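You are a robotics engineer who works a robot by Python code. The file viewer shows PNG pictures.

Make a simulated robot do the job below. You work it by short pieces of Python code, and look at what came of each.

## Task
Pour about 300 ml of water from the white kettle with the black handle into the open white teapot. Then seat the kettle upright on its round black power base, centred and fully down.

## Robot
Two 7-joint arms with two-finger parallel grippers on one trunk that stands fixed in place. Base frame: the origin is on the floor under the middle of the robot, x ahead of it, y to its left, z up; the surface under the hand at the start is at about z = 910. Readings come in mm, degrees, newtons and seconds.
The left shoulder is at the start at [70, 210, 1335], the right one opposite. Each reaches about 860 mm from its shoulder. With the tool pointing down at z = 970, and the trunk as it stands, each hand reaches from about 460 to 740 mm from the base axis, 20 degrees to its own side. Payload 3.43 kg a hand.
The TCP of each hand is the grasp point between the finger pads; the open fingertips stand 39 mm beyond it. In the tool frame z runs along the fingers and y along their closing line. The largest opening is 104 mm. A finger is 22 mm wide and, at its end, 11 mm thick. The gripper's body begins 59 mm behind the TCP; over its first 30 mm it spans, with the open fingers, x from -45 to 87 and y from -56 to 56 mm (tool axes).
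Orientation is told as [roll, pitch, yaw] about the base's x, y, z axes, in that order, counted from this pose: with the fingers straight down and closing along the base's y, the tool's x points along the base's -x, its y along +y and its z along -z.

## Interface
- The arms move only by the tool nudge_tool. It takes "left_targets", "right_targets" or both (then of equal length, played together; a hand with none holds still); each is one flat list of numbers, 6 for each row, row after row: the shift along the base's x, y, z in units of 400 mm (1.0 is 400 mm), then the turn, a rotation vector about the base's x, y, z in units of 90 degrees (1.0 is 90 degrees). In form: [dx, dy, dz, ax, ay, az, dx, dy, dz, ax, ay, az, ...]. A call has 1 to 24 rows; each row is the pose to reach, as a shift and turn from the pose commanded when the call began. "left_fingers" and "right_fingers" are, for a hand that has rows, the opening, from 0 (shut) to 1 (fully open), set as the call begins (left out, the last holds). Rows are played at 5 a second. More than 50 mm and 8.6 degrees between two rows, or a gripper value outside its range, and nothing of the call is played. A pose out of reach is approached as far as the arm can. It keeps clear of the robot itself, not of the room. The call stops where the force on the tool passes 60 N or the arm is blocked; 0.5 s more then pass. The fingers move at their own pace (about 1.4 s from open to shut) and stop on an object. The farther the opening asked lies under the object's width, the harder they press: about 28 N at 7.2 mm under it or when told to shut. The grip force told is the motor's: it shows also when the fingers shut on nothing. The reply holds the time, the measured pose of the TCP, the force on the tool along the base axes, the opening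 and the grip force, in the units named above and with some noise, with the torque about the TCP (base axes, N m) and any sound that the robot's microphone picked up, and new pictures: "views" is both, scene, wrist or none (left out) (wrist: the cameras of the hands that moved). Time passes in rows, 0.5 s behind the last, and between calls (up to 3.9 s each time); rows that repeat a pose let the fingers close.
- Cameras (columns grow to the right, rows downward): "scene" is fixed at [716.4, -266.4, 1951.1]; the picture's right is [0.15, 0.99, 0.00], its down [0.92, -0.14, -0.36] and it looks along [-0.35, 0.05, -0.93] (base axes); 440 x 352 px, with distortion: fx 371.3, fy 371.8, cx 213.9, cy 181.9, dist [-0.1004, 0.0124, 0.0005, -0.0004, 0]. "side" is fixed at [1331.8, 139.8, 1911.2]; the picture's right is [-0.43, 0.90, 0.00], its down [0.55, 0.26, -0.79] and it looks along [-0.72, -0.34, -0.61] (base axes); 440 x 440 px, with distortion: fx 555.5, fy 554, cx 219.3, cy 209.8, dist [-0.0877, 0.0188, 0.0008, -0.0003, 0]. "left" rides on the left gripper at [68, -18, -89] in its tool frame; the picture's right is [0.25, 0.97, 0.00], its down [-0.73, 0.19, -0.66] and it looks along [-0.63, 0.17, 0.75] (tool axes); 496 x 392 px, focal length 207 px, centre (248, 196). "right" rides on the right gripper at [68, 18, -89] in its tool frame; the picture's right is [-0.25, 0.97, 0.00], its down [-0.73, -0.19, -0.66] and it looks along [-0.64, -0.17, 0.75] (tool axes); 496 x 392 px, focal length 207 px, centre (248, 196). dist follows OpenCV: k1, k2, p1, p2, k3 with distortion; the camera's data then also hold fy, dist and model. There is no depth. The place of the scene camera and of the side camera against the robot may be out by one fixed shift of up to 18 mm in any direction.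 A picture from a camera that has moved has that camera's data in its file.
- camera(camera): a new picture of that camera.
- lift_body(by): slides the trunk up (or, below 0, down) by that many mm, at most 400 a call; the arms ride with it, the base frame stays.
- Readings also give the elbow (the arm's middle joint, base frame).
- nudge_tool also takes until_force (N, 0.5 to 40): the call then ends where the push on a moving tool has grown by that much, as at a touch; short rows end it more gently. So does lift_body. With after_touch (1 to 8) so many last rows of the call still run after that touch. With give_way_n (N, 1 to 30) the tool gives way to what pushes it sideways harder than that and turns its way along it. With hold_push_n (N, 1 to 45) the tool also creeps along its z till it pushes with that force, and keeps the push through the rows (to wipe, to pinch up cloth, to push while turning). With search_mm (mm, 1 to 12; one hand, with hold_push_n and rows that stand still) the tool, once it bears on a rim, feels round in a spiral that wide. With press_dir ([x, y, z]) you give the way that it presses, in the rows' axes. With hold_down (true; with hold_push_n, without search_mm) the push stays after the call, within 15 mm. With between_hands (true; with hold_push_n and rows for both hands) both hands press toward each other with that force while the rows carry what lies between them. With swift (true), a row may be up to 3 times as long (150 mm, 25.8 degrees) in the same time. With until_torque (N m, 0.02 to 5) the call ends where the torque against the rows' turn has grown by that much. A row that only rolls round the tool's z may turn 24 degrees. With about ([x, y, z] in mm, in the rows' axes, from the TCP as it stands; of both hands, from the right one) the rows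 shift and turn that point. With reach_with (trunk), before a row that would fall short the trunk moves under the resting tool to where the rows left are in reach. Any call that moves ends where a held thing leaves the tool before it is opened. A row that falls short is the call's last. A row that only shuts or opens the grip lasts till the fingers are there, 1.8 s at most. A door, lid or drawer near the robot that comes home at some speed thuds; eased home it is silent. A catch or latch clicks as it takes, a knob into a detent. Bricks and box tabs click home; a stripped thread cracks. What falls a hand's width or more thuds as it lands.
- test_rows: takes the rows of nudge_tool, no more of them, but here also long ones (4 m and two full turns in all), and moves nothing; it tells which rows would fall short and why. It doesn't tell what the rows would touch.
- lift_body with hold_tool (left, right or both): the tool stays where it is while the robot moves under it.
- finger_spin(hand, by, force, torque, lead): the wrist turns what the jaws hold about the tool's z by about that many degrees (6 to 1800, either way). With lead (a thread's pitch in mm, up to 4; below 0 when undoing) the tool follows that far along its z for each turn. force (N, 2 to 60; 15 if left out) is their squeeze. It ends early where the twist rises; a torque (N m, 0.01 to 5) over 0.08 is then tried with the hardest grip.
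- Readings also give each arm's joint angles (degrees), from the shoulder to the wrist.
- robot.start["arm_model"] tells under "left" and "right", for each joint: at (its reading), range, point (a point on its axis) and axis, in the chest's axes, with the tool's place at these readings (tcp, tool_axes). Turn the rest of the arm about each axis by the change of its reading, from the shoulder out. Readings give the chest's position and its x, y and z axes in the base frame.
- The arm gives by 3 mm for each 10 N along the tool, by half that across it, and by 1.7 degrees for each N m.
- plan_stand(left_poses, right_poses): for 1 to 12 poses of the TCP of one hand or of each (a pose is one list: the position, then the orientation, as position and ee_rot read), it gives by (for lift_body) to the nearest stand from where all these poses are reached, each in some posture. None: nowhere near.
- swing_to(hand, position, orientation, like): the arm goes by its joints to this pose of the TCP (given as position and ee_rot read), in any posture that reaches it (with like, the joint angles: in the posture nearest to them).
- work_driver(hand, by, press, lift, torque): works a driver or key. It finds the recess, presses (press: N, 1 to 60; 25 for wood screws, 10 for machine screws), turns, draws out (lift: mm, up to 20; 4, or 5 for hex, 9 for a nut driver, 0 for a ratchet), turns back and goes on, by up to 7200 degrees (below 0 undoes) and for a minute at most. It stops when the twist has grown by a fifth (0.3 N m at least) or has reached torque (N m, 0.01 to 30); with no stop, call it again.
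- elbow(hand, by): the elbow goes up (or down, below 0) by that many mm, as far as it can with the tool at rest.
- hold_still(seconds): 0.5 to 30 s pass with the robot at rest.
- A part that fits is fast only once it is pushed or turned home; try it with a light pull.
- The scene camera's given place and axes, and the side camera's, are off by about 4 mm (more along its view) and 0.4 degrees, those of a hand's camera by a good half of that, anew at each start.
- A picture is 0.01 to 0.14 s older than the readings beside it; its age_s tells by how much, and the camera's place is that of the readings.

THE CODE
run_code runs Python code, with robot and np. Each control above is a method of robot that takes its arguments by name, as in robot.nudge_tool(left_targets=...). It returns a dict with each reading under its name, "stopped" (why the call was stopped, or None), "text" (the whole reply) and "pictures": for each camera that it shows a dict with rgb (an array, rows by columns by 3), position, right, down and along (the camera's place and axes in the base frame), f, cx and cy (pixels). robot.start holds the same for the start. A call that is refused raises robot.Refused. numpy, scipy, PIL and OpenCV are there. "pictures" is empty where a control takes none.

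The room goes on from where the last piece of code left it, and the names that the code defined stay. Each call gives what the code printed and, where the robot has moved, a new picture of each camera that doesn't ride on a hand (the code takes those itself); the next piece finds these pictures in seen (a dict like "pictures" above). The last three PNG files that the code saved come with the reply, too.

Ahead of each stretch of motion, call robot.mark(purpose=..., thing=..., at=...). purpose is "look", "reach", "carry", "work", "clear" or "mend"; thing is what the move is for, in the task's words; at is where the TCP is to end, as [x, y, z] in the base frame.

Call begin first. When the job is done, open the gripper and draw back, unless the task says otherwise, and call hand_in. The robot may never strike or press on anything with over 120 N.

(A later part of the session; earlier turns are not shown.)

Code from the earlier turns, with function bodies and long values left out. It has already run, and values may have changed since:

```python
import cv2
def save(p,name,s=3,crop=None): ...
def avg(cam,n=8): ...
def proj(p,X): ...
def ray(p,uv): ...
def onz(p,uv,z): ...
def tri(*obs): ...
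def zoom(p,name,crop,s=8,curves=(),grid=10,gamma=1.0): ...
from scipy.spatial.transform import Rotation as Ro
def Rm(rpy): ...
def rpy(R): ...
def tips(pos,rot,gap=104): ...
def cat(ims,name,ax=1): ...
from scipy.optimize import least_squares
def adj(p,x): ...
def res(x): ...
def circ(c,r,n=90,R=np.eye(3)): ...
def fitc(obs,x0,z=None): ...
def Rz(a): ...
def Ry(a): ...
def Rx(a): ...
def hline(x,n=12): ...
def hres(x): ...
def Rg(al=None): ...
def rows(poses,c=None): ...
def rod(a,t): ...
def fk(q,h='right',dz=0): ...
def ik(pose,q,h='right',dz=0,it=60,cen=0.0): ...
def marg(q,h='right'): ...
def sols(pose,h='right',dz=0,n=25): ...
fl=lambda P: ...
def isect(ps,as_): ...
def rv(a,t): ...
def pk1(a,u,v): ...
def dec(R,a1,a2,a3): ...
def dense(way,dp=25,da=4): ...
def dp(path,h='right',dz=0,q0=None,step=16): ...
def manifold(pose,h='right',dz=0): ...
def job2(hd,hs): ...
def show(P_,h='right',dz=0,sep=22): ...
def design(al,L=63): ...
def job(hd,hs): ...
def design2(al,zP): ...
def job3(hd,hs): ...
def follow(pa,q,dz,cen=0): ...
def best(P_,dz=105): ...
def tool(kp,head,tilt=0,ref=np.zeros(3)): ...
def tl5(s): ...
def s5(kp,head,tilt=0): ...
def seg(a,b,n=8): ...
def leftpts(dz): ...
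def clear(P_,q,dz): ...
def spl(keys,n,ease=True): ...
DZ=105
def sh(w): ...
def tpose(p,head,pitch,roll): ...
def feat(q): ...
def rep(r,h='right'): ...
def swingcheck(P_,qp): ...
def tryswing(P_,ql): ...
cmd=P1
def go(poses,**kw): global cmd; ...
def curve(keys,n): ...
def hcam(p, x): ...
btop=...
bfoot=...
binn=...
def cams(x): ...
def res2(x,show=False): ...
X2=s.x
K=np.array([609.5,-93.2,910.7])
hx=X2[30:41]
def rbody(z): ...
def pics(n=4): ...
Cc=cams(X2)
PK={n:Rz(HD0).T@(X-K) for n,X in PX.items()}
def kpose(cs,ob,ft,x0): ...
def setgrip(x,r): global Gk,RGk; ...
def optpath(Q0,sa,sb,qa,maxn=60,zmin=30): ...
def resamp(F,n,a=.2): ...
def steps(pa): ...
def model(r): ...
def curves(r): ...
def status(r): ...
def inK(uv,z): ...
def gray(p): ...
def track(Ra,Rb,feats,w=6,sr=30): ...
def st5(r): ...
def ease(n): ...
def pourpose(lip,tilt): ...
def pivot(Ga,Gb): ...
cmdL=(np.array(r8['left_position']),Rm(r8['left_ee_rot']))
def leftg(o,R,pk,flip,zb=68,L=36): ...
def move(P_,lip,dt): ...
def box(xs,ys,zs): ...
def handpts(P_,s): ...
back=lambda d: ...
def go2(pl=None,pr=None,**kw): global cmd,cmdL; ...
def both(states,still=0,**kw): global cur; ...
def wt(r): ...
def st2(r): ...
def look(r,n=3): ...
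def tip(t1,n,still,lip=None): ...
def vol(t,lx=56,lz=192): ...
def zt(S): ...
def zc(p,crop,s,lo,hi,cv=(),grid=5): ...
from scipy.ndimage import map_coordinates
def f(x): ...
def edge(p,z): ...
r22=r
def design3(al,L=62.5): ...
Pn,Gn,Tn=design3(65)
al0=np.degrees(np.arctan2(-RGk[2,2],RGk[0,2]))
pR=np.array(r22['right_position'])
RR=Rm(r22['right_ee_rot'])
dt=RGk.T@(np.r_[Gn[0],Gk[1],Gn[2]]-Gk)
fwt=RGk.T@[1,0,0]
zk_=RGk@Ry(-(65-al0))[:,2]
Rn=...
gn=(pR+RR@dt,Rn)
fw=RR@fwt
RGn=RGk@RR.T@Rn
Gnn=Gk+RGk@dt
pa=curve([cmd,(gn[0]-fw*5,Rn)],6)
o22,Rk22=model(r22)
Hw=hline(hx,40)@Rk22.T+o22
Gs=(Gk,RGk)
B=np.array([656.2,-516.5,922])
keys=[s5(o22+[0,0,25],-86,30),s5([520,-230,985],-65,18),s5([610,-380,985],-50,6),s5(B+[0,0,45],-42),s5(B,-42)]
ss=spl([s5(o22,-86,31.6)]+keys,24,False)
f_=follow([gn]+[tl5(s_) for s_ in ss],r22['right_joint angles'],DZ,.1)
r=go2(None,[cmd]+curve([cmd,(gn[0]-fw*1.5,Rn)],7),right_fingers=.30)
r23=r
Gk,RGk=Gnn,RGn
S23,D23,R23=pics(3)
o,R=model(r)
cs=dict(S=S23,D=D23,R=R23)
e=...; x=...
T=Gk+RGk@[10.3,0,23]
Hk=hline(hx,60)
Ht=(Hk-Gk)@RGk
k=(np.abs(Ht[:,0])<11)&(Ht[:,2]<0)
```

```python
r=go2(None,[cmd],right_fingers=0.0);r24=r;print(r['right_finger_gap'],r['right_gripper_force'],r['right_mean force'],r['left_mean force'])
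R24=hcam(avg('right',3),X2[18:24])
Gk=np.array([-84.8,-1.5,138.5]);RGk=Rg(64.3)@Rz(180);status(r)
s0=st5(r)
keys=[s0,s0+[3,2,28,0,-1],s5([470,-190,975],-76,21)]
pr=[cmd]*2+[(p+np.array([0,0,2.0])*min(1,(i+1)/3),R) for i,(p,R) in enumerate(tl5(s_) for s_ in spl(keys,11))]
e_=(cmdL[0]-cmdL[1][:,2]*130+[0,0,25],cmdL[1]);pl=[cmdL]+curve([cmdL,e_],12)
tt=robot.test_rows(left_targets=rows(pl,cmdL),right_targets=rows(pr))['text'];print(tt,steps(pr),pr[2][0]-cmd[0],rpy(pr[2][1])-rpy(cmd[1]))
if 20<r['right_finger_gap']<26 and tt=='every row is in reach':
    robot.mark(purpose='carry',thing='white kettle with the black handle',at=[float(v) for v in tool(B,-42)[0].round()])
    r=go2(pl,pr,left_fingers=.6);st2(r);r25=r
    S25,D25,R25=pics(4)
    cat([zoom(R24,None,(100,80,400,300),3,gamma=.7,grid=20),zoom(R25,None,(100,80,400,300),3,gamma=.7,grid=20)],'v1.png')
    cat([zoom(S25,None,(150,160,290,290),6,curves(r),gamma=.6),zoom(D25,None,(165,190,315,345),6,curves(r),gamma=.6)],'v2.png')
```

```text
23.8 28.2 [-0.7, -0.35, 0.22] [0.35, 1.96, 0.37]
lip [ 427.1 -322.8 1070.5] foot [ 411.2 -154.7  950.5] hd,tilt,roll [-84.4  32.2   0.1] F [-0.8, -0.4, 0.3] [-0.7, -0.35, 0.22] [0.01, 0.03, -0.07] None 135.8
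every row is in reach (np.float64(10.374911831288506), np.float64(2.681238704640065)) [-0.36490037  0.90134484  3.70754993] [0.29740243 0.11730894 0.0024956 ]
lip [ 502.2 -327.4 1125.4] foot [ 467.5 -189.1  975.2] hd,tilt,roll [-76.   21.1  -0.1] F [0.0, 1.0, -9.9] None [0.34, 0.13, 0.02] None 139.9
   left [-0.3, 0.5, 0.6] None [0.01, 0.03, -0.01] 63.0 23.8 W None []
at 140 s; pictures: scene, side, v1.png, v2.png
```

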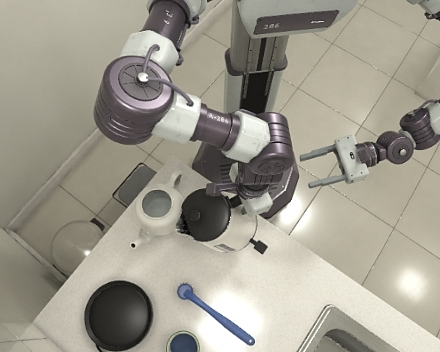

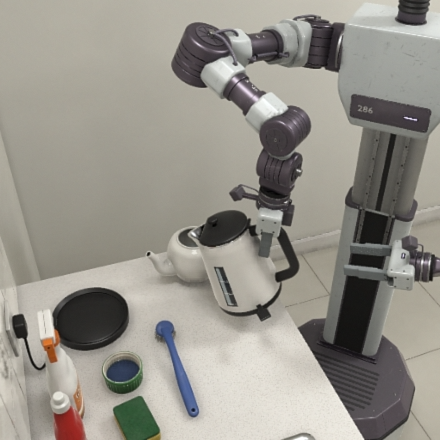

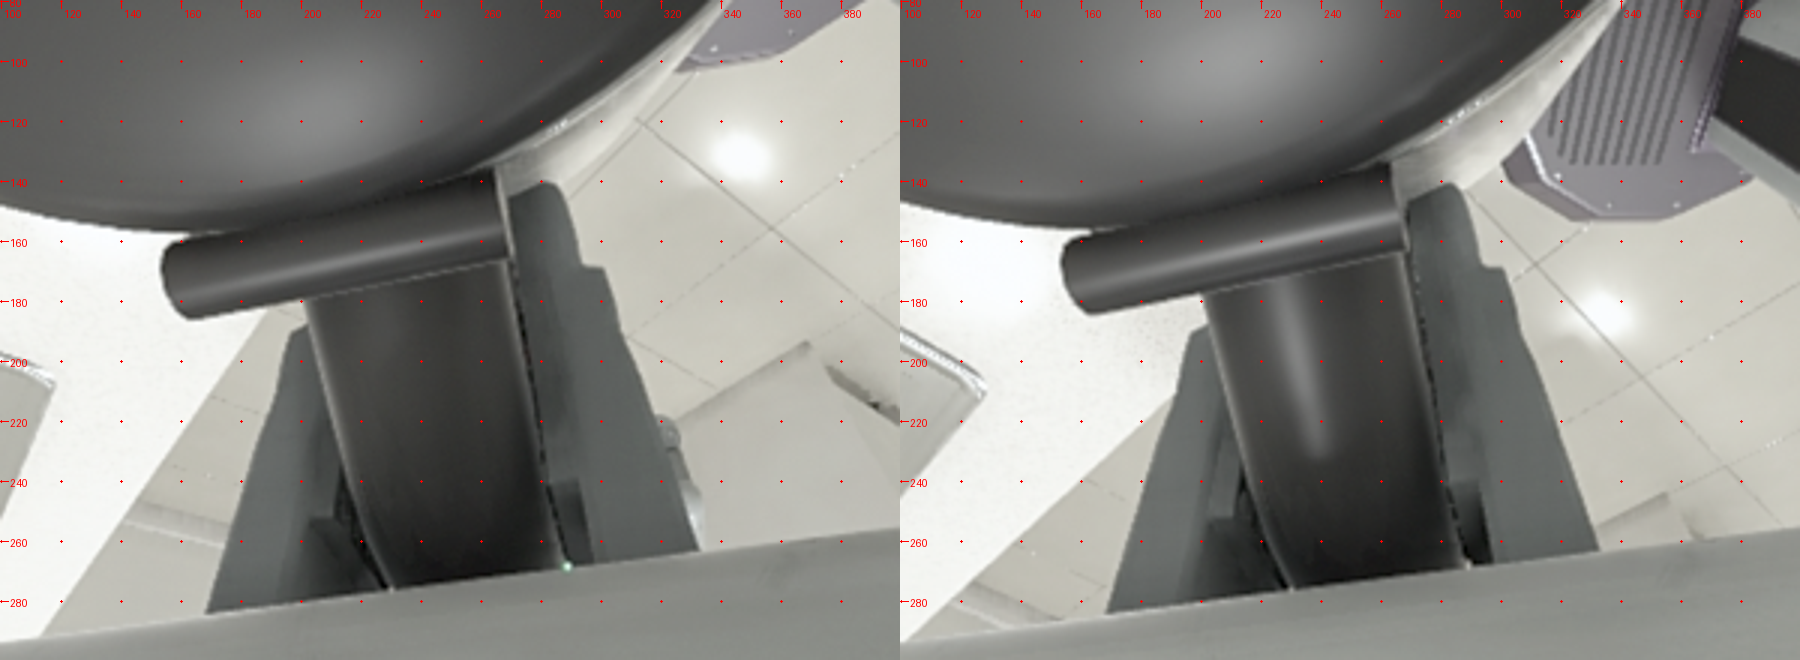

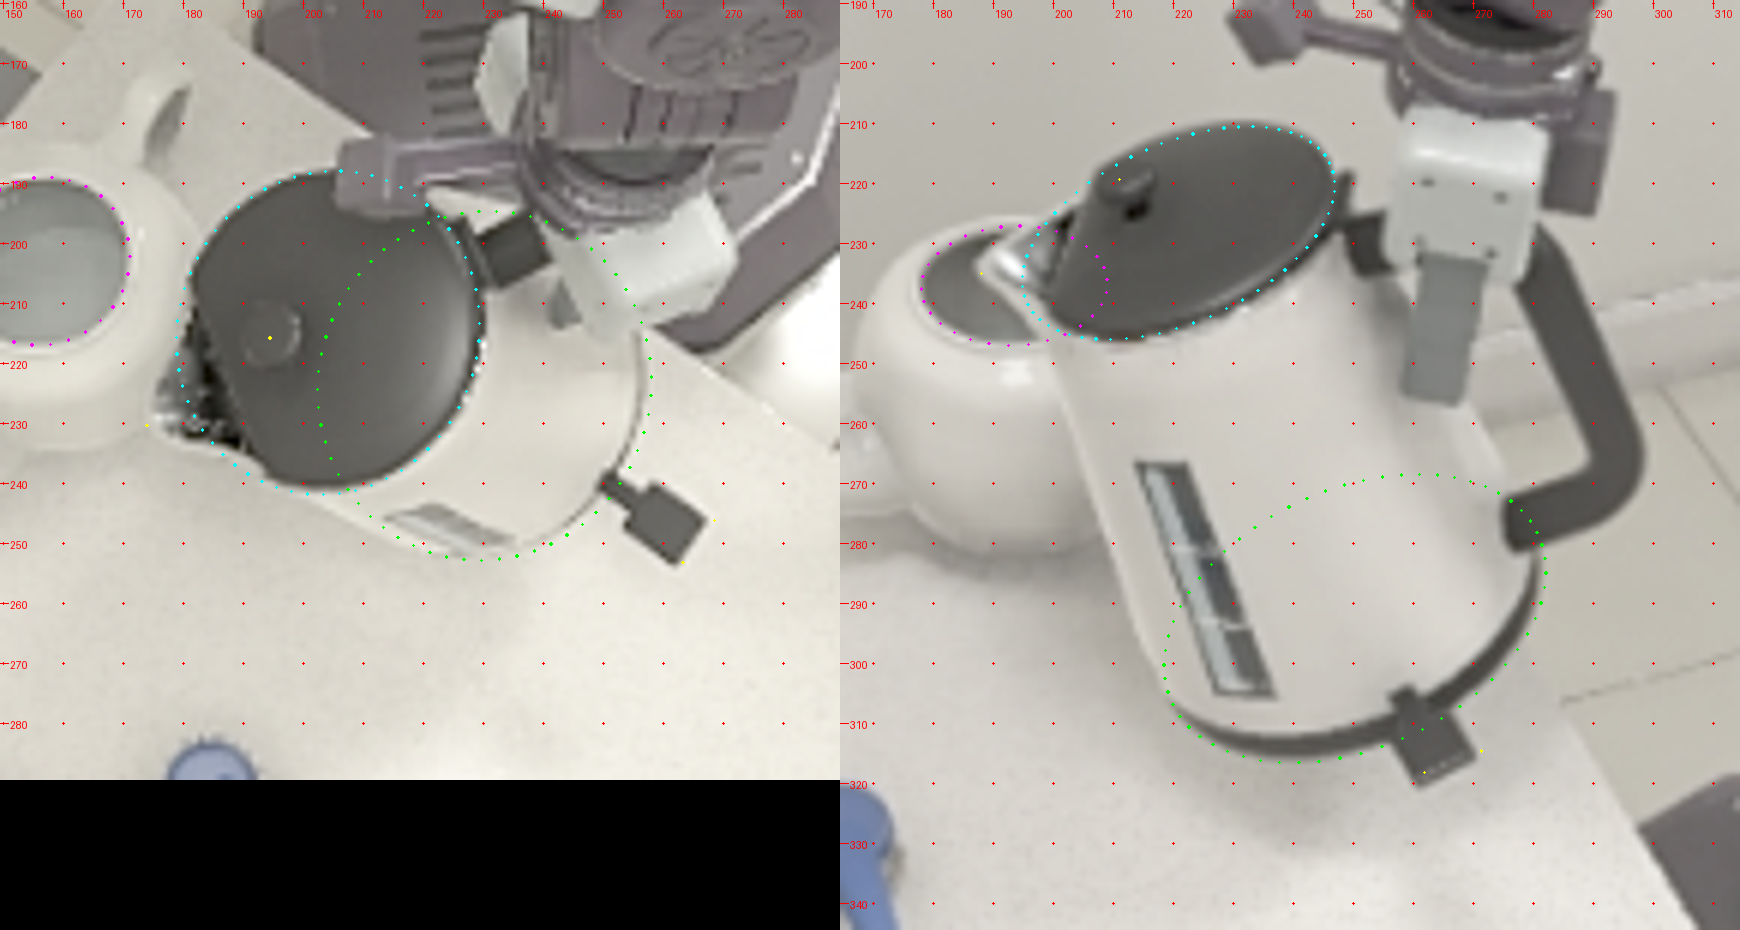

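```python
HS=-40
keys=[keys[-1],s5([545,-255,995],-62,14),s5([620,-380,998],-49,5),s5(B+[-6,25,62],-41,0),s5(B+[0,0,32],HS,0)]
ss=spl(keys,20);pr=[(p+[0,0,2],R) for p,R in(tl5(s_) for s_ in ss)]
f_=follow(pr,r25['right_joint angles'],DZ,.1);print(np.array([feat(q[:7])[[6,7,9]] for q in f_]).round().T)
tt=robot.test_rows(right_targets=rows(pr+[tool(B,HS)]))['text'];print(tt,steps(pr))
if tt=='every row is in reach':
    r=go2(None,pr);st2(r);r26=r
    S26,D26,R26=pics(6)
    cat([zoom(R25,None,(100,80,400,300),3,gamma=.7,grid=20),zoom(R26,None,(100,80,400,300),3,gamma=.7,grid=20)],'w1.png')
    bc=[circ([656.2,-516.5,930],90.4,40)]
    cat([zoom(S26,None,(60,235,180,352),8,curves(r)[:3]+bc,gamma=.6),zoom(D26,None,(30,200,160,365),7,curves(r)[:3]+bc,gamma=.6)],'w2.png')
```

```text
[[ 49.  48.  48.  47.  45.  45.  47.  51.  58.  61.  55.  52.  53.  58.  66.  60.  53.  49.  48.  48.]
 [113. 106.  95.  81.  65.  51.  41.  41.  52.  57.  50.  47.  47.  51.  58.  64.  60.  53.  49.  48.]
 [ 40.  43.  47.  53.  59.  65.  70.  74.  78.  82.  83.  83.  82.  80.  78.  76.  68.  57.  49.  46.]]
every row is in reach (np.float64(28.24614743131906), np.float64(3.5197180154848424))
lip [ 716.9 -569.6 1144. ] foot [ 654.1 -517.9  953.5] hd,tilt,roll [-39.9   0.7  -0.2] F [-0.1, 0.2, -9.7] None [0.43, 0.47, 0.0] None 144.4
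   left [-0.3, 0.0, 0.5] None [0.02, -0.01, -0.03] 63.0 23.8 W None []
at 144 s; pictures: scene, side, w1.png, w2.png
```

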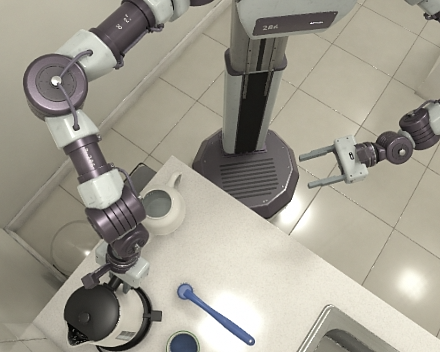

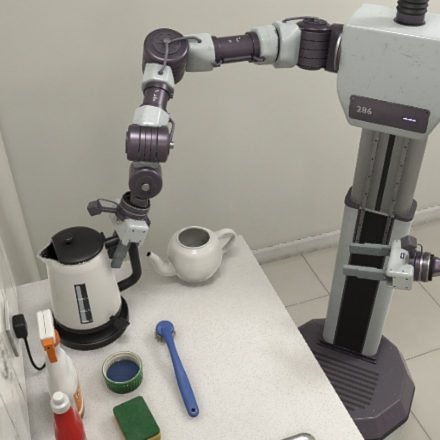

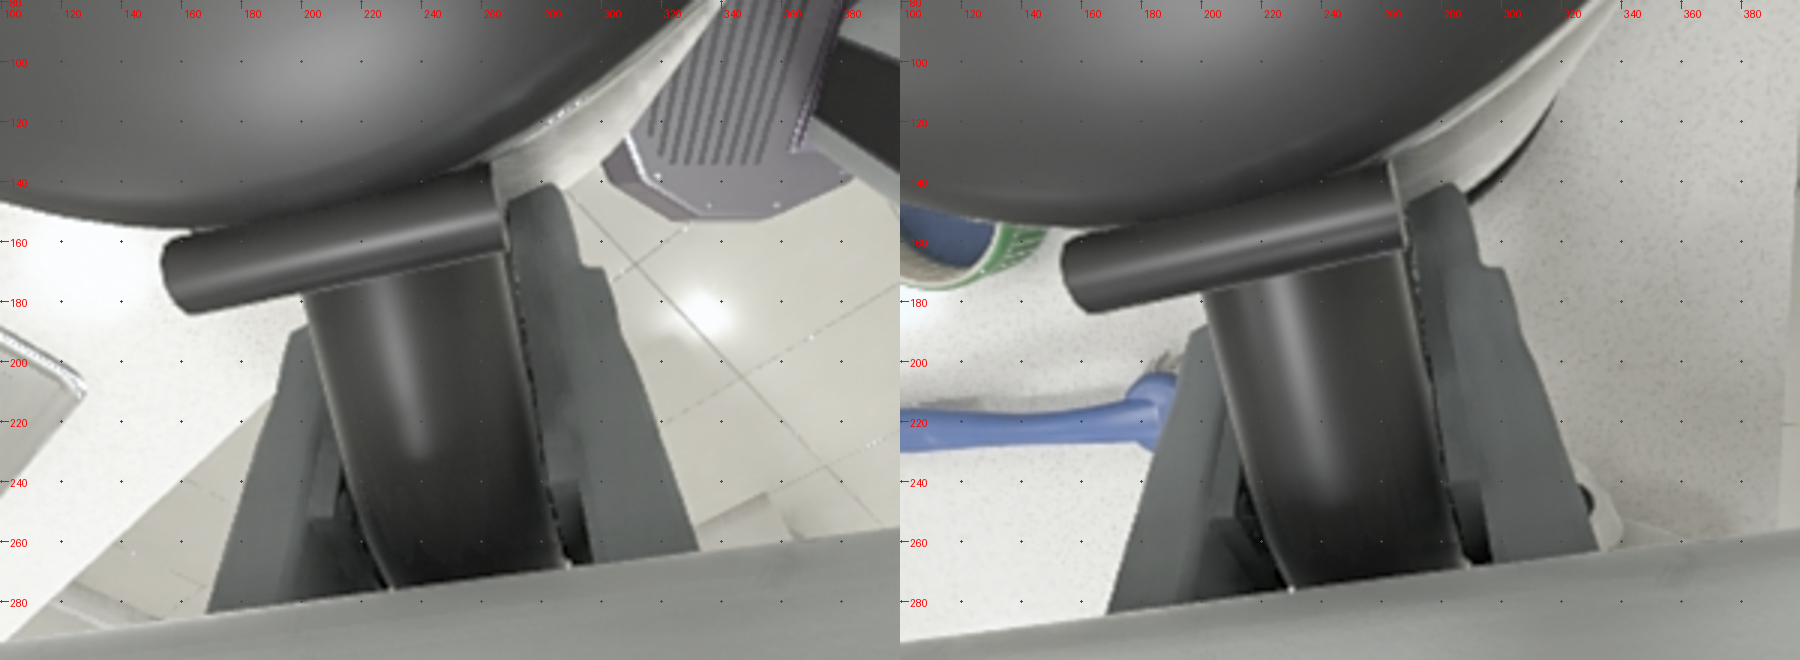

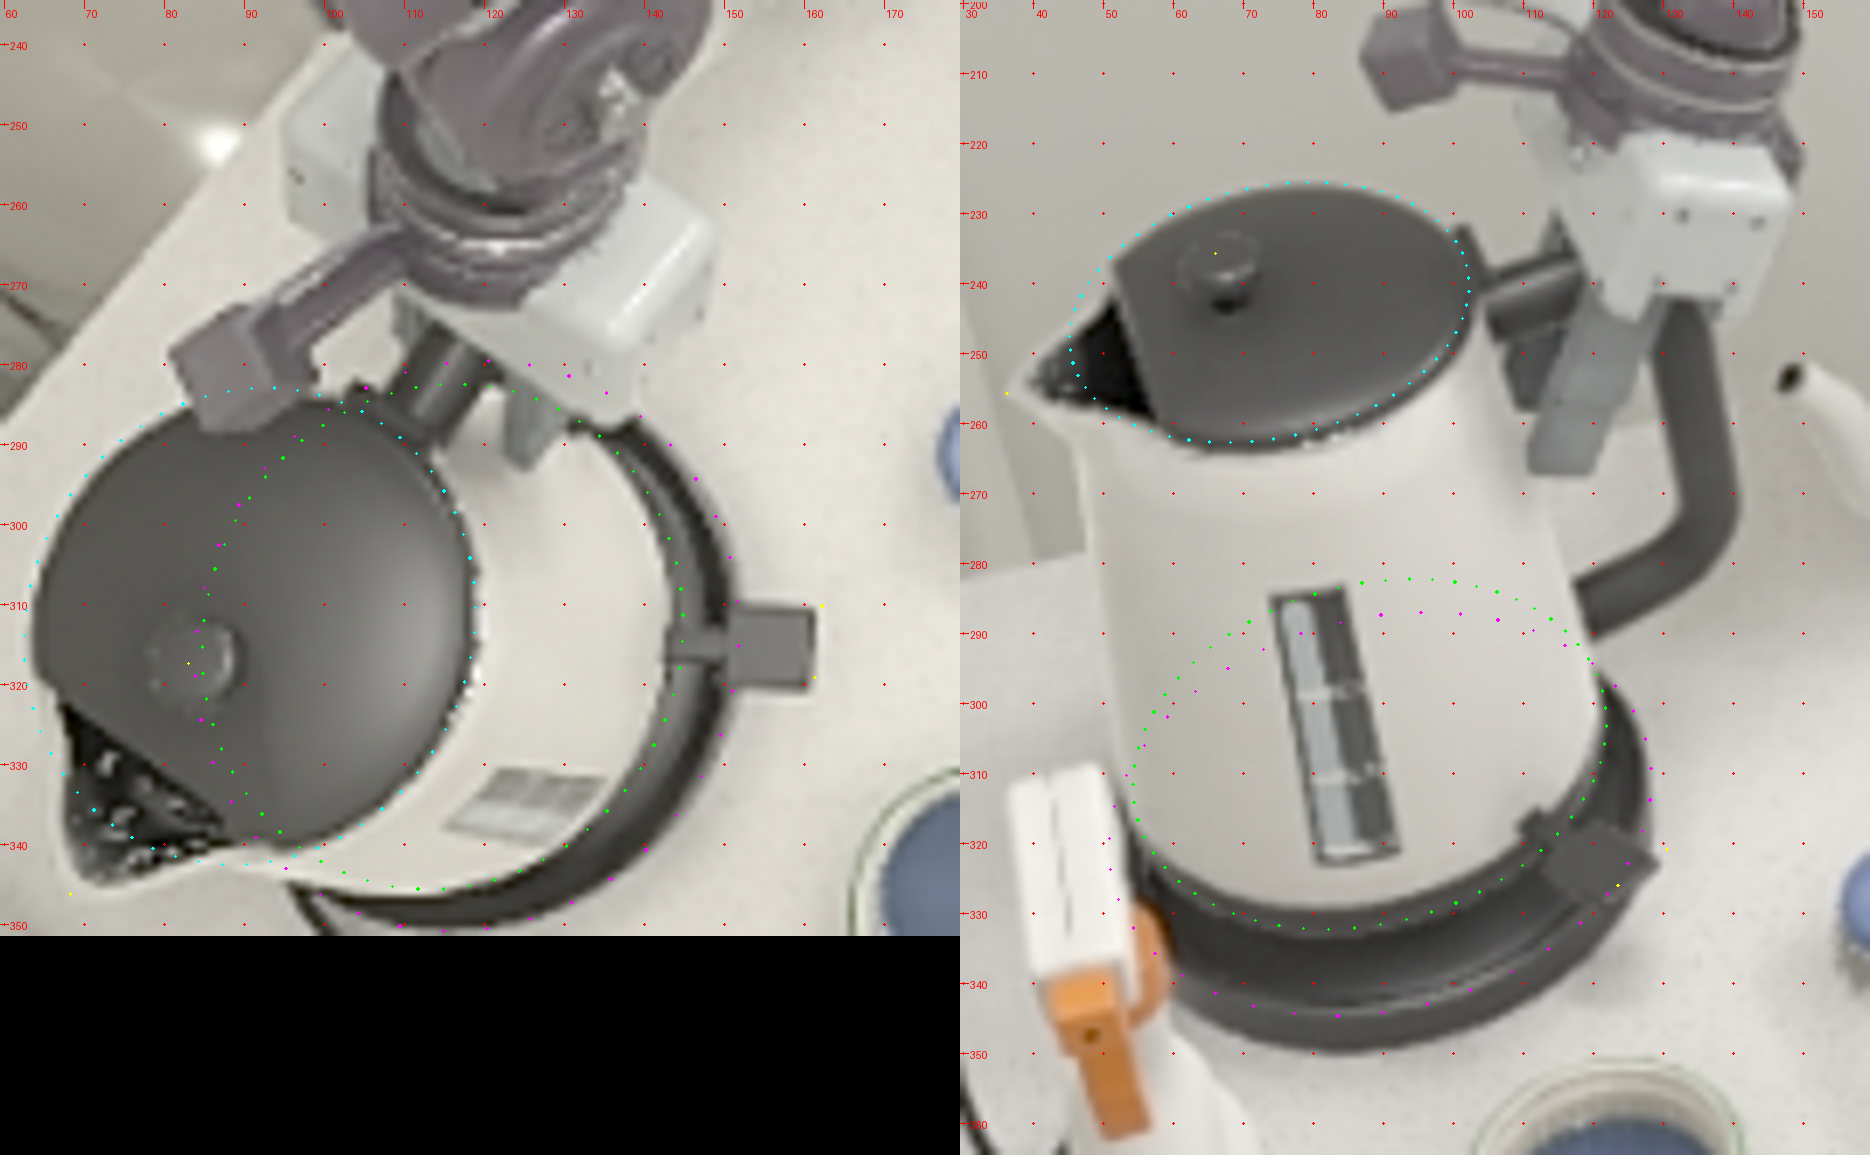

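```python
def cdist(p,c,r_,R,l):
    pp=proj(p,circ(c,r_,1500,R)).astype(np.float32).reshape(-1,1,2);return [cv2.pointPolygonTest(pp,(float(u),float(v)),True) for u,v in l]
def lsq(f,x0): n=len(x0);return least_squares(f,x0,jac=lambda x:np.stack([(f(x+e)-f(x-e))/.2 for e in np.eye(n)*.1],1))
I3=np.eye(3)
s=lsq(lambda x:np.array(cdist(Cc['D'],K+[0,0,x[0]],x[1],I3,[(266,396.2),(240,388.3),(290,389),(231,377),(297,382)])+cdist(Cc['S'],K+[0,0,x[0]],x[1],I3,[(244,272),(250.4,291.7),(260.2,299.9),(272,302.6)])),np.array([12,77.]));wb=s.x;print(wb,s.fun.round(1))
s=lsq(lambda x:np.array(cdist(Cc['S'],K+[0,0,x[0]],x[1],I3,[(258.5,262),(310.5,265),(295,240.5),(305,249),(265,244.5)])+cdist(Cc['D'],K+[0,0,x[0]],x[1],I3,[(239,307),(299.3,309),(266,285.3),(290,326),(250,289)])),np.array([196,60.]));lb=s.x;print(lb,s.fun.round(1))
def kfit(ob,wh,lid,x0):
    def f(x):
        R=Rz(x[3])@Ry(x[4])@Rx(x[5]);o_=[]
        for n,l in ob.items():
            for k,uv in l.items(): o_+=list((proj(Cc[k],x[:3]+R@PK[n])[0]-uv)*.5)
        for k,l in wh.items(): o_+=cdist(Cc[k],x[:3]+R@[0,0,wb[0]],wb[1],R,l)
        for k,l in lid.items(): o_+=cdist(Cc[k],x[:3]+R@[0,0,lb[0]],lb[1],R,l)
        return np.array(o_)
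    s=lsq(f,x0);return s.x,s.fun.round(1)
x26,e=kfit(dict(knob=dict(S=(83.5,317.3),D=(66.2,236.3)),lip=dict(S=(69.5,344.7),D=(37.3,255.5)),sw1=dict(S=(161.3,310.3),D=(129.3,323)),sw2=dict(S=(161,320.5),D=(122,328))),
 dict(S=[(143.3,312),(140,328),(130,340.7),(113,346.3),(100,344.8),(140.5,299)],D=[(55,317),(65,326.3),(81,329.4),(100,325.3),(117,311.5),(120.7,303)]),
 dict(S=[(63.3,313),(119,312),(72,292),(110,331.5),(95,340.7)],D=[(80,225.7),(70,264),(103,242),(90,259.3),(60,230.5)]),np.array([654,-518,953,-40,0,0.]));print(x26.round(1),e)
s=lsq(lambda x:np.array(sum([cdist(Cc[k],[x[0],x[1],z],r_,I3,ob[k]) for k in'SD' for ob,z,r_ in((btop,x[2],x[3]),(bfoot,911.7,x[4]),(binn,x[5],x[6]))],[])),np.array([656,-517,930,90,90,924,80.]));print(s.x.round(1),s.fun.round(1));bx=s.x
```

```text
[11.85629029 77.92868311] [ 0.5 -0.5  0.2 -0.2 -0.2  0.3  0.  -0.2  0.2]
[197.15277852  59.09187108] [ 0.5 -0.3  0.3  0.1 -0.  -0.   0.5 -0.1 -0.6 -0.5]
[ 654.9 -520.9  950.4  -40.4   -0.6   -0.7] [ 0.3 -0.4  0.6  0.1 -0.4  0.3 -0.1  0.1  0.1  0.4 -0.  -0.2 -0.2 -0.2  0.1 -0.2  0.  -0.3 -0.8 -0.2 -0.9 -0.2  0.5  0.3  0.5  0.5  0.2 -0.5 -0.1  0.4 -0.3  0.7  0.2 -0.5 -1.1 -0.1 -1.2 -0.3]
[ 655.8 -517.3  929.7   89.7   90.1  926.1   78.9] [ 0.1  0.2  0.1 -0.3 -0.1 -0.   0.2  0.4  0.  -0.2 -0.1 -0.4 -0.4  0.2  0.6 -0.4 -0.5 -0.3  0.4  0.8 -0.6  0.1  0.4 -0.2 -0.1]
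at 144 s; pictures: none, as the robot has not moved
```

```python
Rc=Rz(-40)@Ry(.3)@Rx(.4)@Rz(40);c26=cmd
def down(dz,u=1,dxy=(.9,3.4)):
    R=Ro.from_rotvec(Ro.from_matrix(Rc).as_rotvec()*u).as_matrix();return (x26[:3]+R@(c26[0]-x26[:3])+[dxy[0]*u,dxy[1]*u,-dz],R@c26[1])
pr=[down(3,.3),down(7,.7),down(11,1),down(15),down(18.5),down(21)]+[down(d) for d in np.arange(23,37,1.5)]
r=go2(None,pr,until_force=8);st2(r);r27=r;print(np.array(r['right_position'])-r26['right_position'])
S27,D27,R27=pics(6)
def seatcurves(z):
    c=np.array([bx[0],bx[1],z]);return [circ(c+[0,0,wb[0]],wb[1],50),circ(c+[0,0,lb[0]],lb[1],50)]
zf=x26[2]+r['right_position'][2]-r26['right_position'][2];print(zf)
cat([zoom(S27,None,(60,265,175,352),9,seatcurves(zf),gamma=.5),zoom(D27,None,(30,220,150,365),8,seatcurves(zf),gamma=.5)],'x1.png')
```

```text
lip [ 716.2 -566.3 1121.3] foot [ 655.3 -513.4  930.5] hd,tilt,roll [-39.9   0.5   0.5] F [0.0, -0.1, -5.9] None [0.42, 0.4, 0.04] stopped in row 12 (right hand): the force on the tool changed by as much as was asked; the commanded pose now lies on the row's line, as far along as the tool got 147.4
   left [0.6, -0.8, 0.0] None [-0.03, -0.02, 0.02] 63.0 23.8 W None ["stopped in row 12 (right hand): the force on the tool changed by as much as was asked; the commanded pose now lies on the row's line, as far along as the tool got"]
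[ -0.2   3.6 -23.3]
927.1069772867118
at 147 s; pictures: scene, side, x1.png
```

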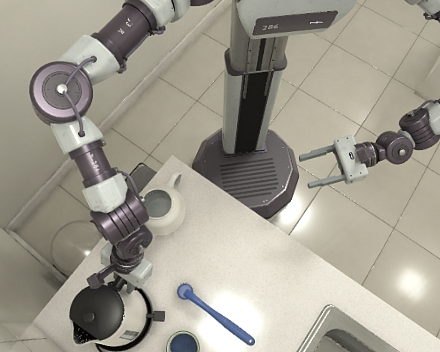

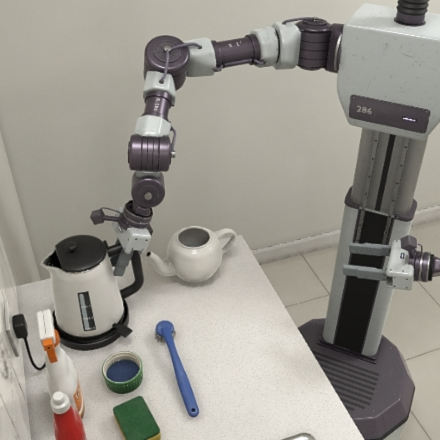

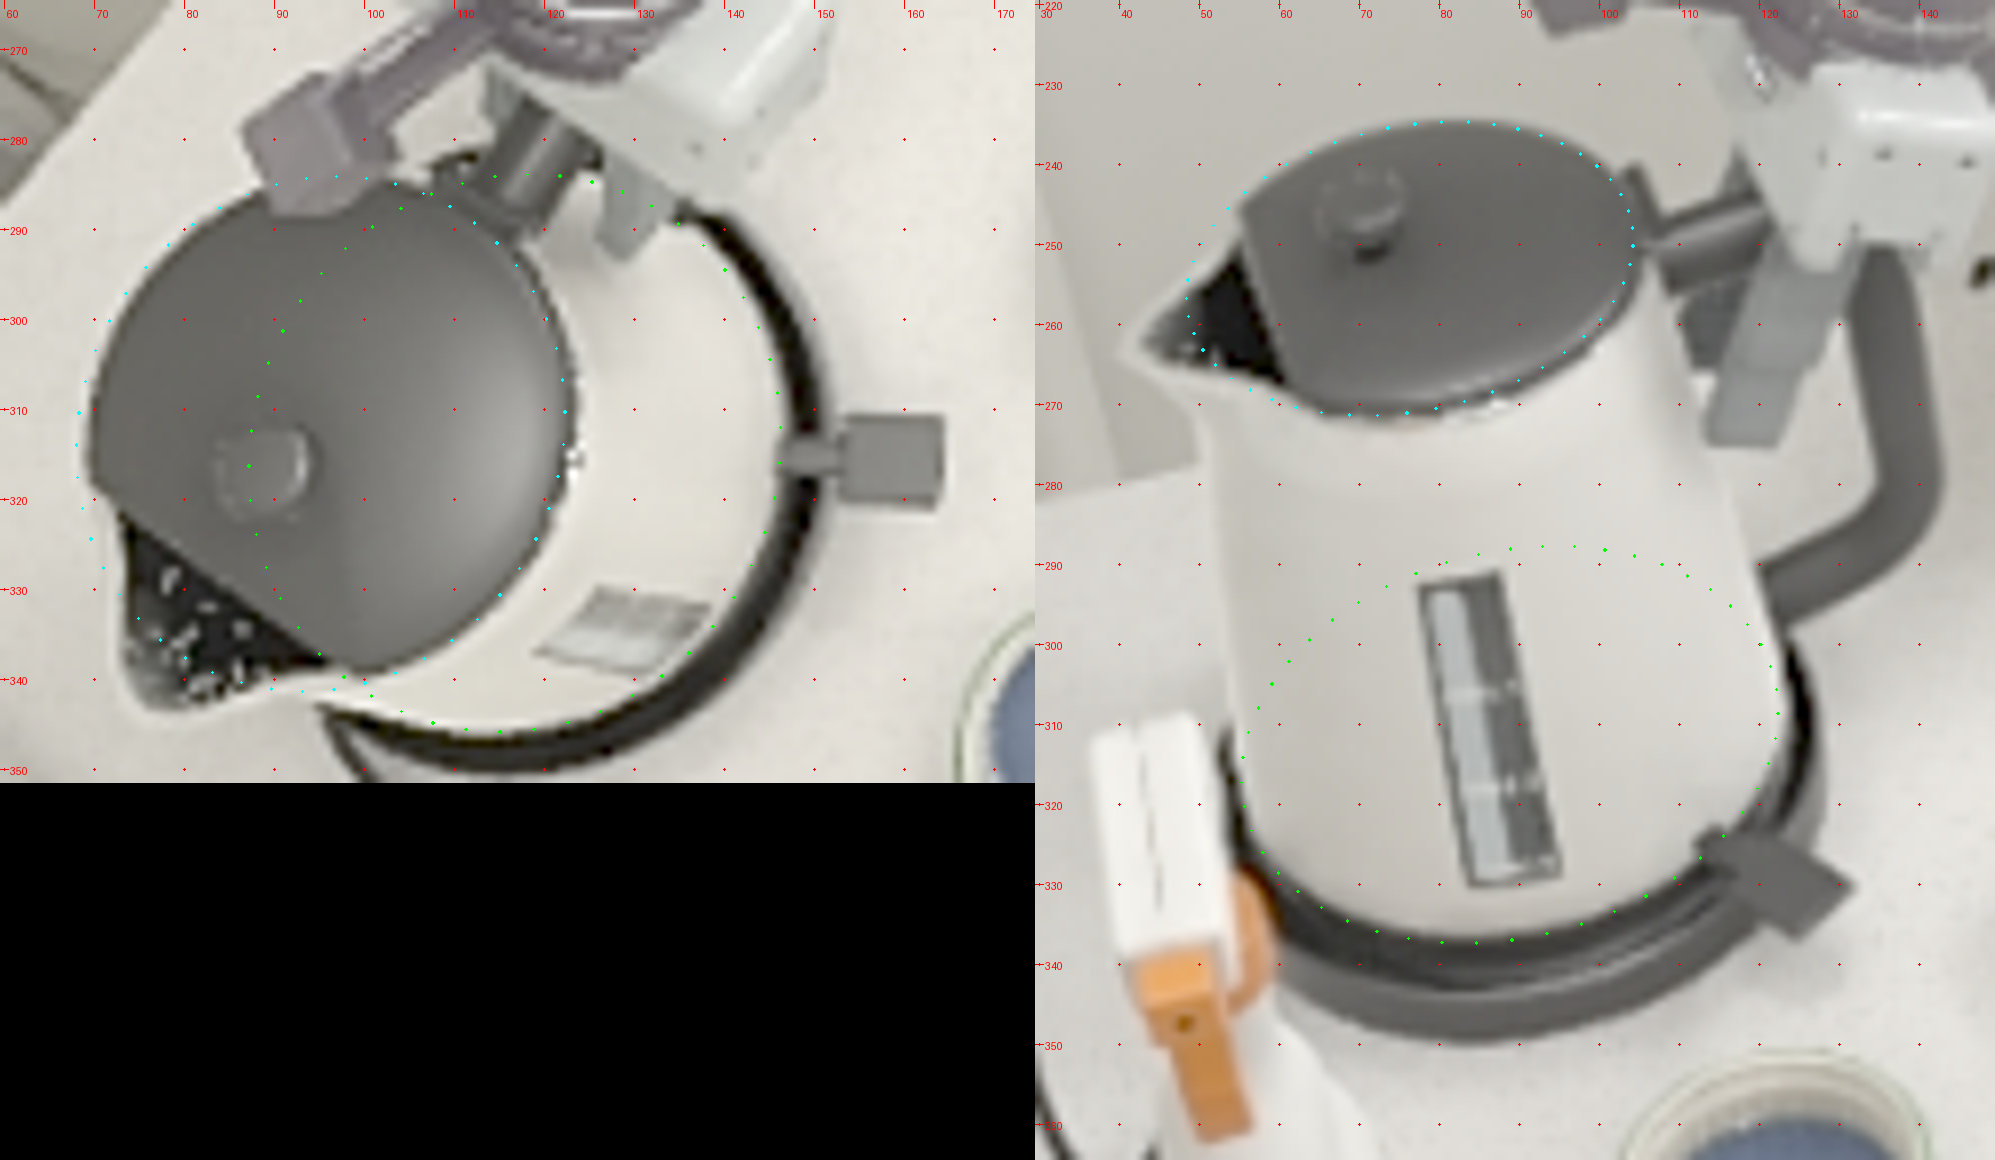

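```python
def edges(p,c,r_,R,angs,sign,span=2.5):
    g_=p['rgb'].astype(float).mean(2);o_=[]
    for a in np.radians(angs):
        P3=lambda a:c+R@[r_*np.cos(a),r_*np.sin(a),0];u=proj(p,P3(a))[0];t=proj(p,P3(a+.01))[0]-u;nn=np.array([t[1],-t[0]]);nn/=np.linalg.norm(nn)
        if nn@(u-proj(p,c)[0])<0: nn=-nn
        dd=np.arange(-span,span,.05);uv=u+np.outer(dd,nn);v=np.gradient(map_coordinates(g_,[uv[:,1],uv[:,0]],order=3))*sign;w=np.clip(v-.4*v.max(),0,None);o_.append(tuple(u+nn*(w*dd).sum()/w.sum()))
    return o_
AW=dict(S=[-30,-15,0,15,30,45,60,100,115],D=[-30,-15,0,15,30,45,60,105])
ALd=dict(S=[-10,10,30,50,70,90,215,235,255],D=[10,30,50,70,90,175,195,215,235,255])
def autofit(S,D,x0):
    x=np.array(x0,float)
    for it in range(2):
        Rt_=Rz(x[3])@Ry(x[4])@Rx(x[5])@Rz(-x[3]);im=dict(S=S,D=D)
        wh={k:edges(im[k],x[:3]+Rt_@[0,0,wb[0]],wb[1],Rt_,AW[k],-1) for k in'SD'};ld={k:edges(im[k],x[:3]+Rt_@[0,0,lb[0]],lb[1],Rt_,ALd[k],1) for k in'SD'}
        def f(y):
            R=Rz(x[3])@Ry(y[3])@Rx(y[4]);return np.array(sum([cdist(im[k],y[:3]+R@[0,0,wb[0]],wb[1],R,wh[k])+cdist(im[k],y[:3]+R@[0,0,lb[0]],lb[1],R,ld[k]) for k in'SD'],[]))
        s=lsq(f,x[[0,1,2,4,5]]);x[[0,1,2,4,5]]=s.x
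    return x.round(1),np.sqrt((s.fun**2).mean()).round(2)
print(autofit(S26,D26,x26));print(autofit(S27,D27,[656,-517,927,-40,-.5,0]))
cat([zc(Cc['R1'],(400,5,496,125),9,0,90,grid=10),zc(Cc['D'],(48,280,135,355),10,0,90,grid=10)],'x2.png')
```

```text
(array([ 654.9, -522.5,  950.7,  -40.4,   -0.9,   -1.4]), np.float64(0.57))
(array([ 655.3, -518.1,  928.1,  -40. ,   -1.1,   -0.9]), np.float64(0.52))
at 147 s; pictures: x2.png
```

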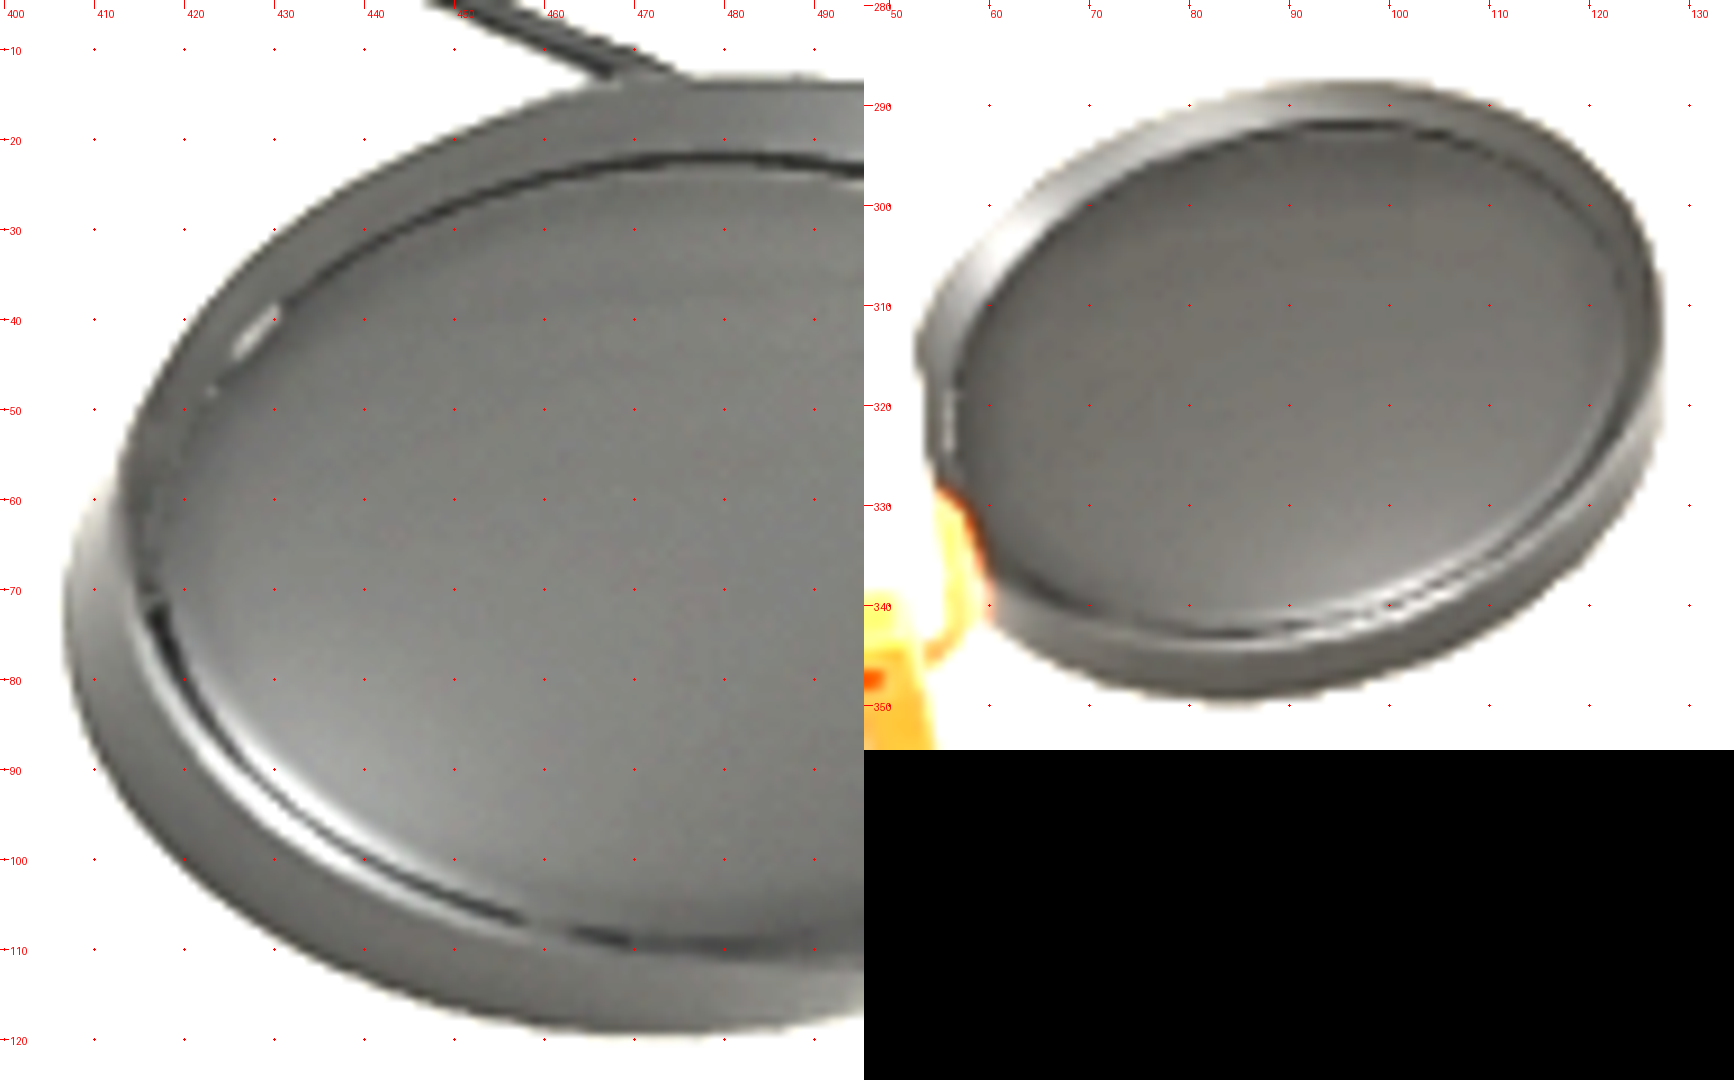

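```python
c27=cmd;f27=np.array([655.3,-518.1,928.1]);Rc=Rz(-40)@Ry(1.2)@Rx(.6)@Rz(40)
def dn(u,dz):
    R=Ro.from_rotvec(Ro.from_matrix(Rc).as_rotvec()*u).as_matrix();return (f27+R@(c27[0]-f27)+[.5*u,.3*u,-dz],R@c27[1])
r=go2(None,[dn(.5,1),dn(1,2.5),dn(1,4),dn(1,5),dn(1,5),dn(1,5)]);st2(r);r28=r;print(np.array(r['right_position'])-r27['right_position'])
S28,D28,R28=pics(6);x28,e=autofit(S28,D28,[656,-517.5,926,-40,0,0]);print(x28,e)
cat([zoom(S28,None,(60,265,175,352),9,seatcurves(x28[2]),gamma=.5),zoom(D28,None,(30,220,150,365),8,seatcurves(x28[2]),gamma=.5)],'y1.png')
```

```text
lip [ 719.9 -568.5 1119. ] foot [ 658.1 -513.5  929. ] hd,tilt,roll [-39.8   1.1   0.8] F [-0.8, 0.5, 2.8] [0.03, 0.14, 1.57] [0.21, 0.33, 0.03] None 148.6
   left [-0.5, -0.5, 0.3] [-0.12, -0.1, -0.08] [0.01, 0.0, -0.02] 63.0 23.8 W -1.49 []
[ 3.3 -1.8 -0.6]
[ 657.5 -518.4  927.2  -40.    -0.6   -0.4] 0.56
at 149 s; pictures: scene, side, y1.png
```

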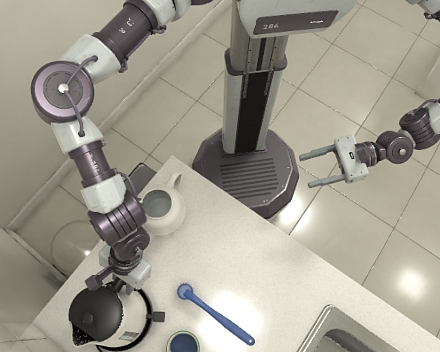

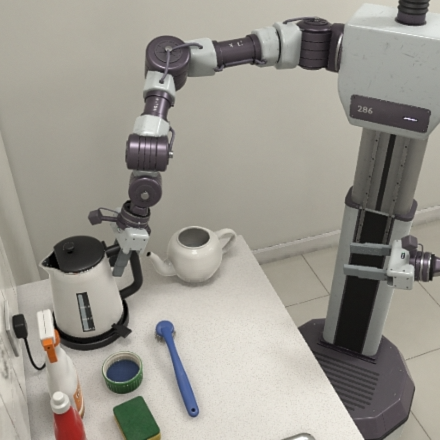

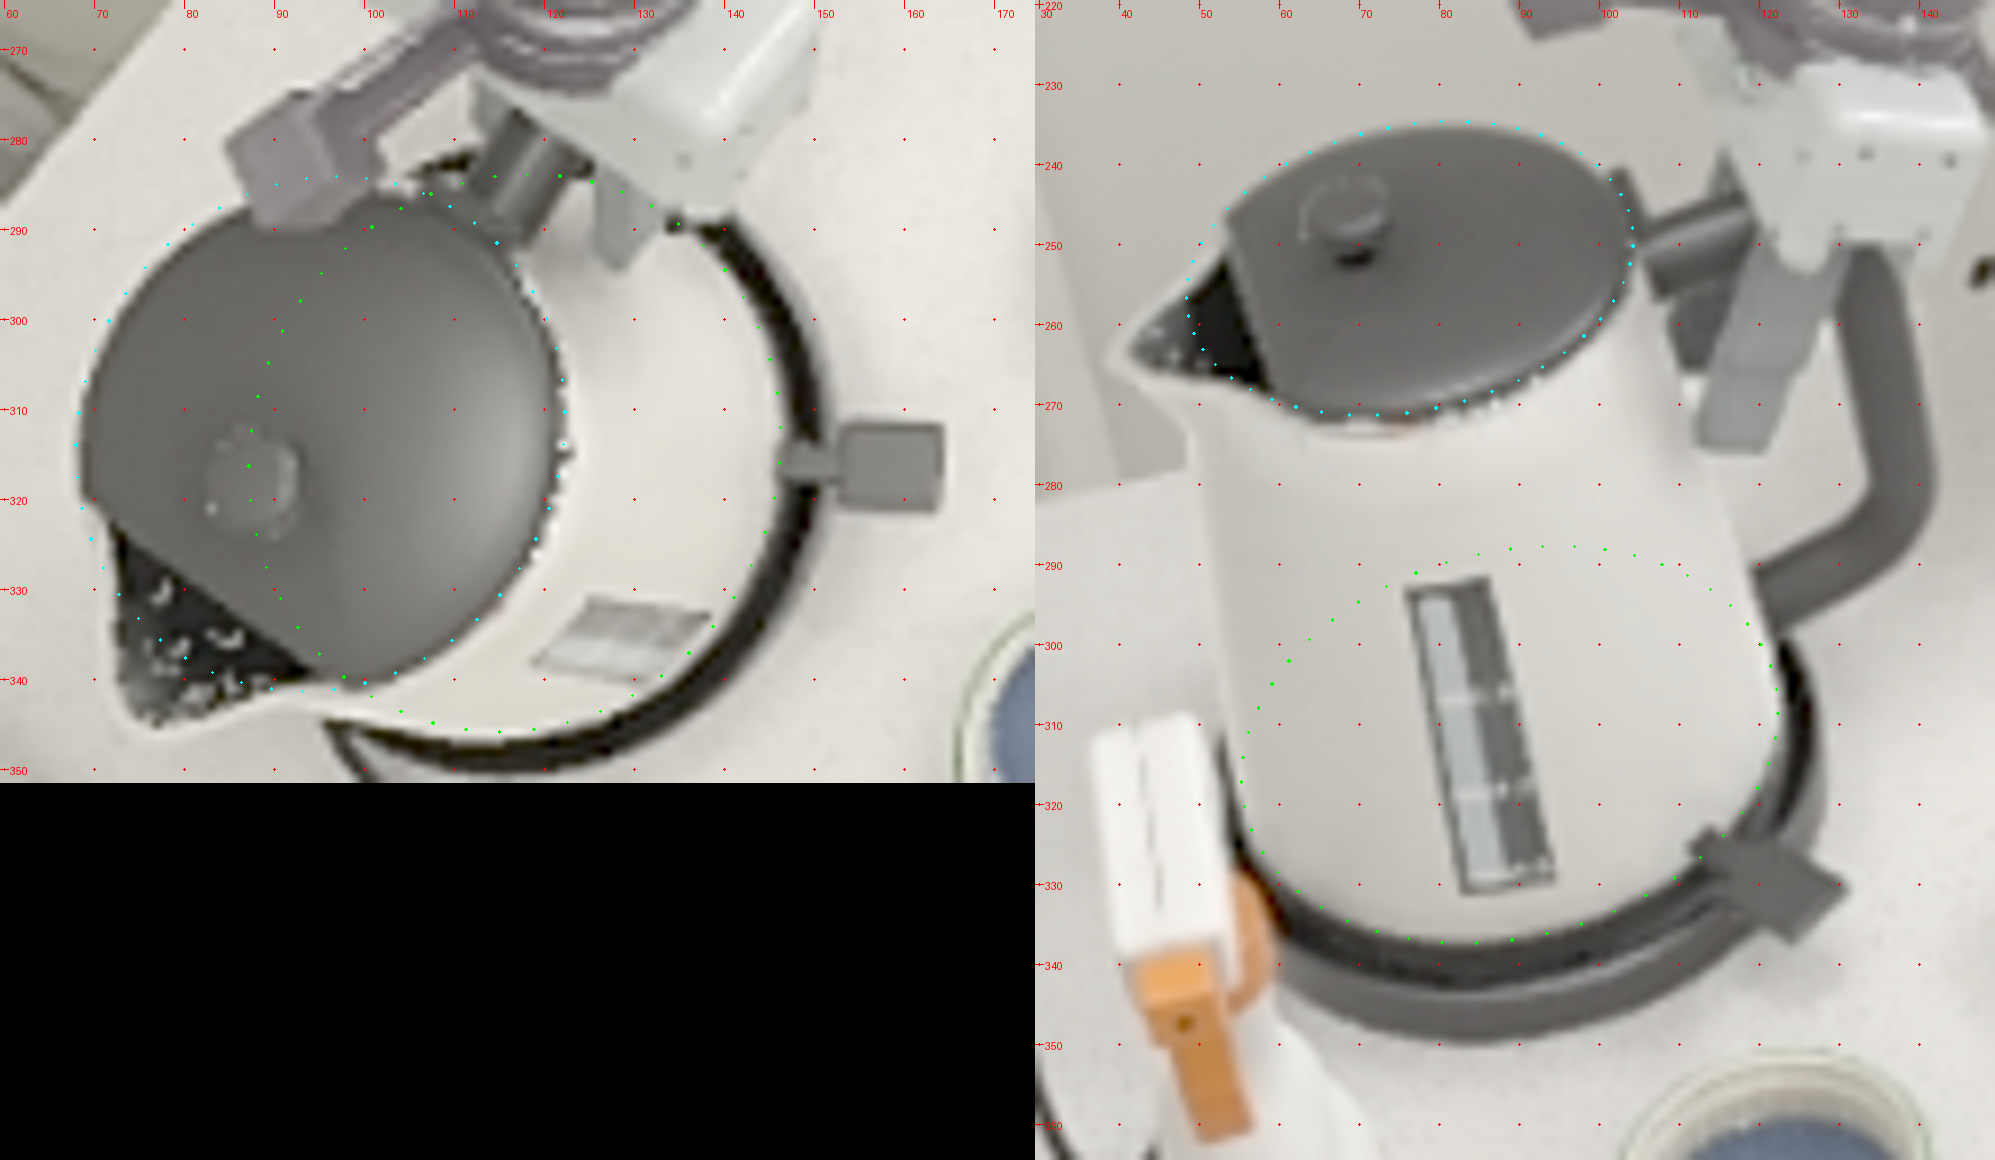

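```python
endp=np.array(r28['right_position'])-Rm(r28['right_ee_rot'])[:,2]*60+[0,0,75]-Rz(HS)@[25,0,0]
robot.mark(purpose='clear',thing='white kettle with the black handle',at=[float(v) for v in endp.round()])
r=go2(None,[(cmd[0]-Rz(HS)@[2,0,0]+[0,0,1],cmd[1])],right_fingers=.6);st2(r);r29=r
S29,D29,R29=pics(8);x29,e=autofit(S29,D29,[657,-518,926.5,-40,0,0]);print(x29,e)
cat([zc(S29,(80,275,168,352),11,0,130,seatcurves(x29[2])[:1],10),zc(D29,(48,285,135,355),11,0,110,seatcurves(x29[2])[:1],10)],'z1.png')
cat([zoom(R28,None,(180,60,380,240),4,gamma=.7,grid=20),zoom(R29,None,(180,60,380,240),4,[circ(np.r_[bx[:2],x29[2]+12],78),circ(bx[:3],89.7)],gamma=.7,grid=20)],'z2.png')
```

```text
lip [ 719.5 -568.9 1114.8] foot [ 657.3 -511.9  925.7] hd,tilt,roll [-39.8   1.6   1.2] F [0.4, 0.2, 0.0] None [-0.02, -0.03, 0.0] None 150.0
   left [-0.5, 0.6, -0.7] None [-0.01, -0.02, 0.0] 63.0 63.1 W None []
[ 657.4 -518.6  926.9  -40.    -0.6   -0.5] 0.6
at 150 s; pictures: scene, side, z1.png, z2.png
```

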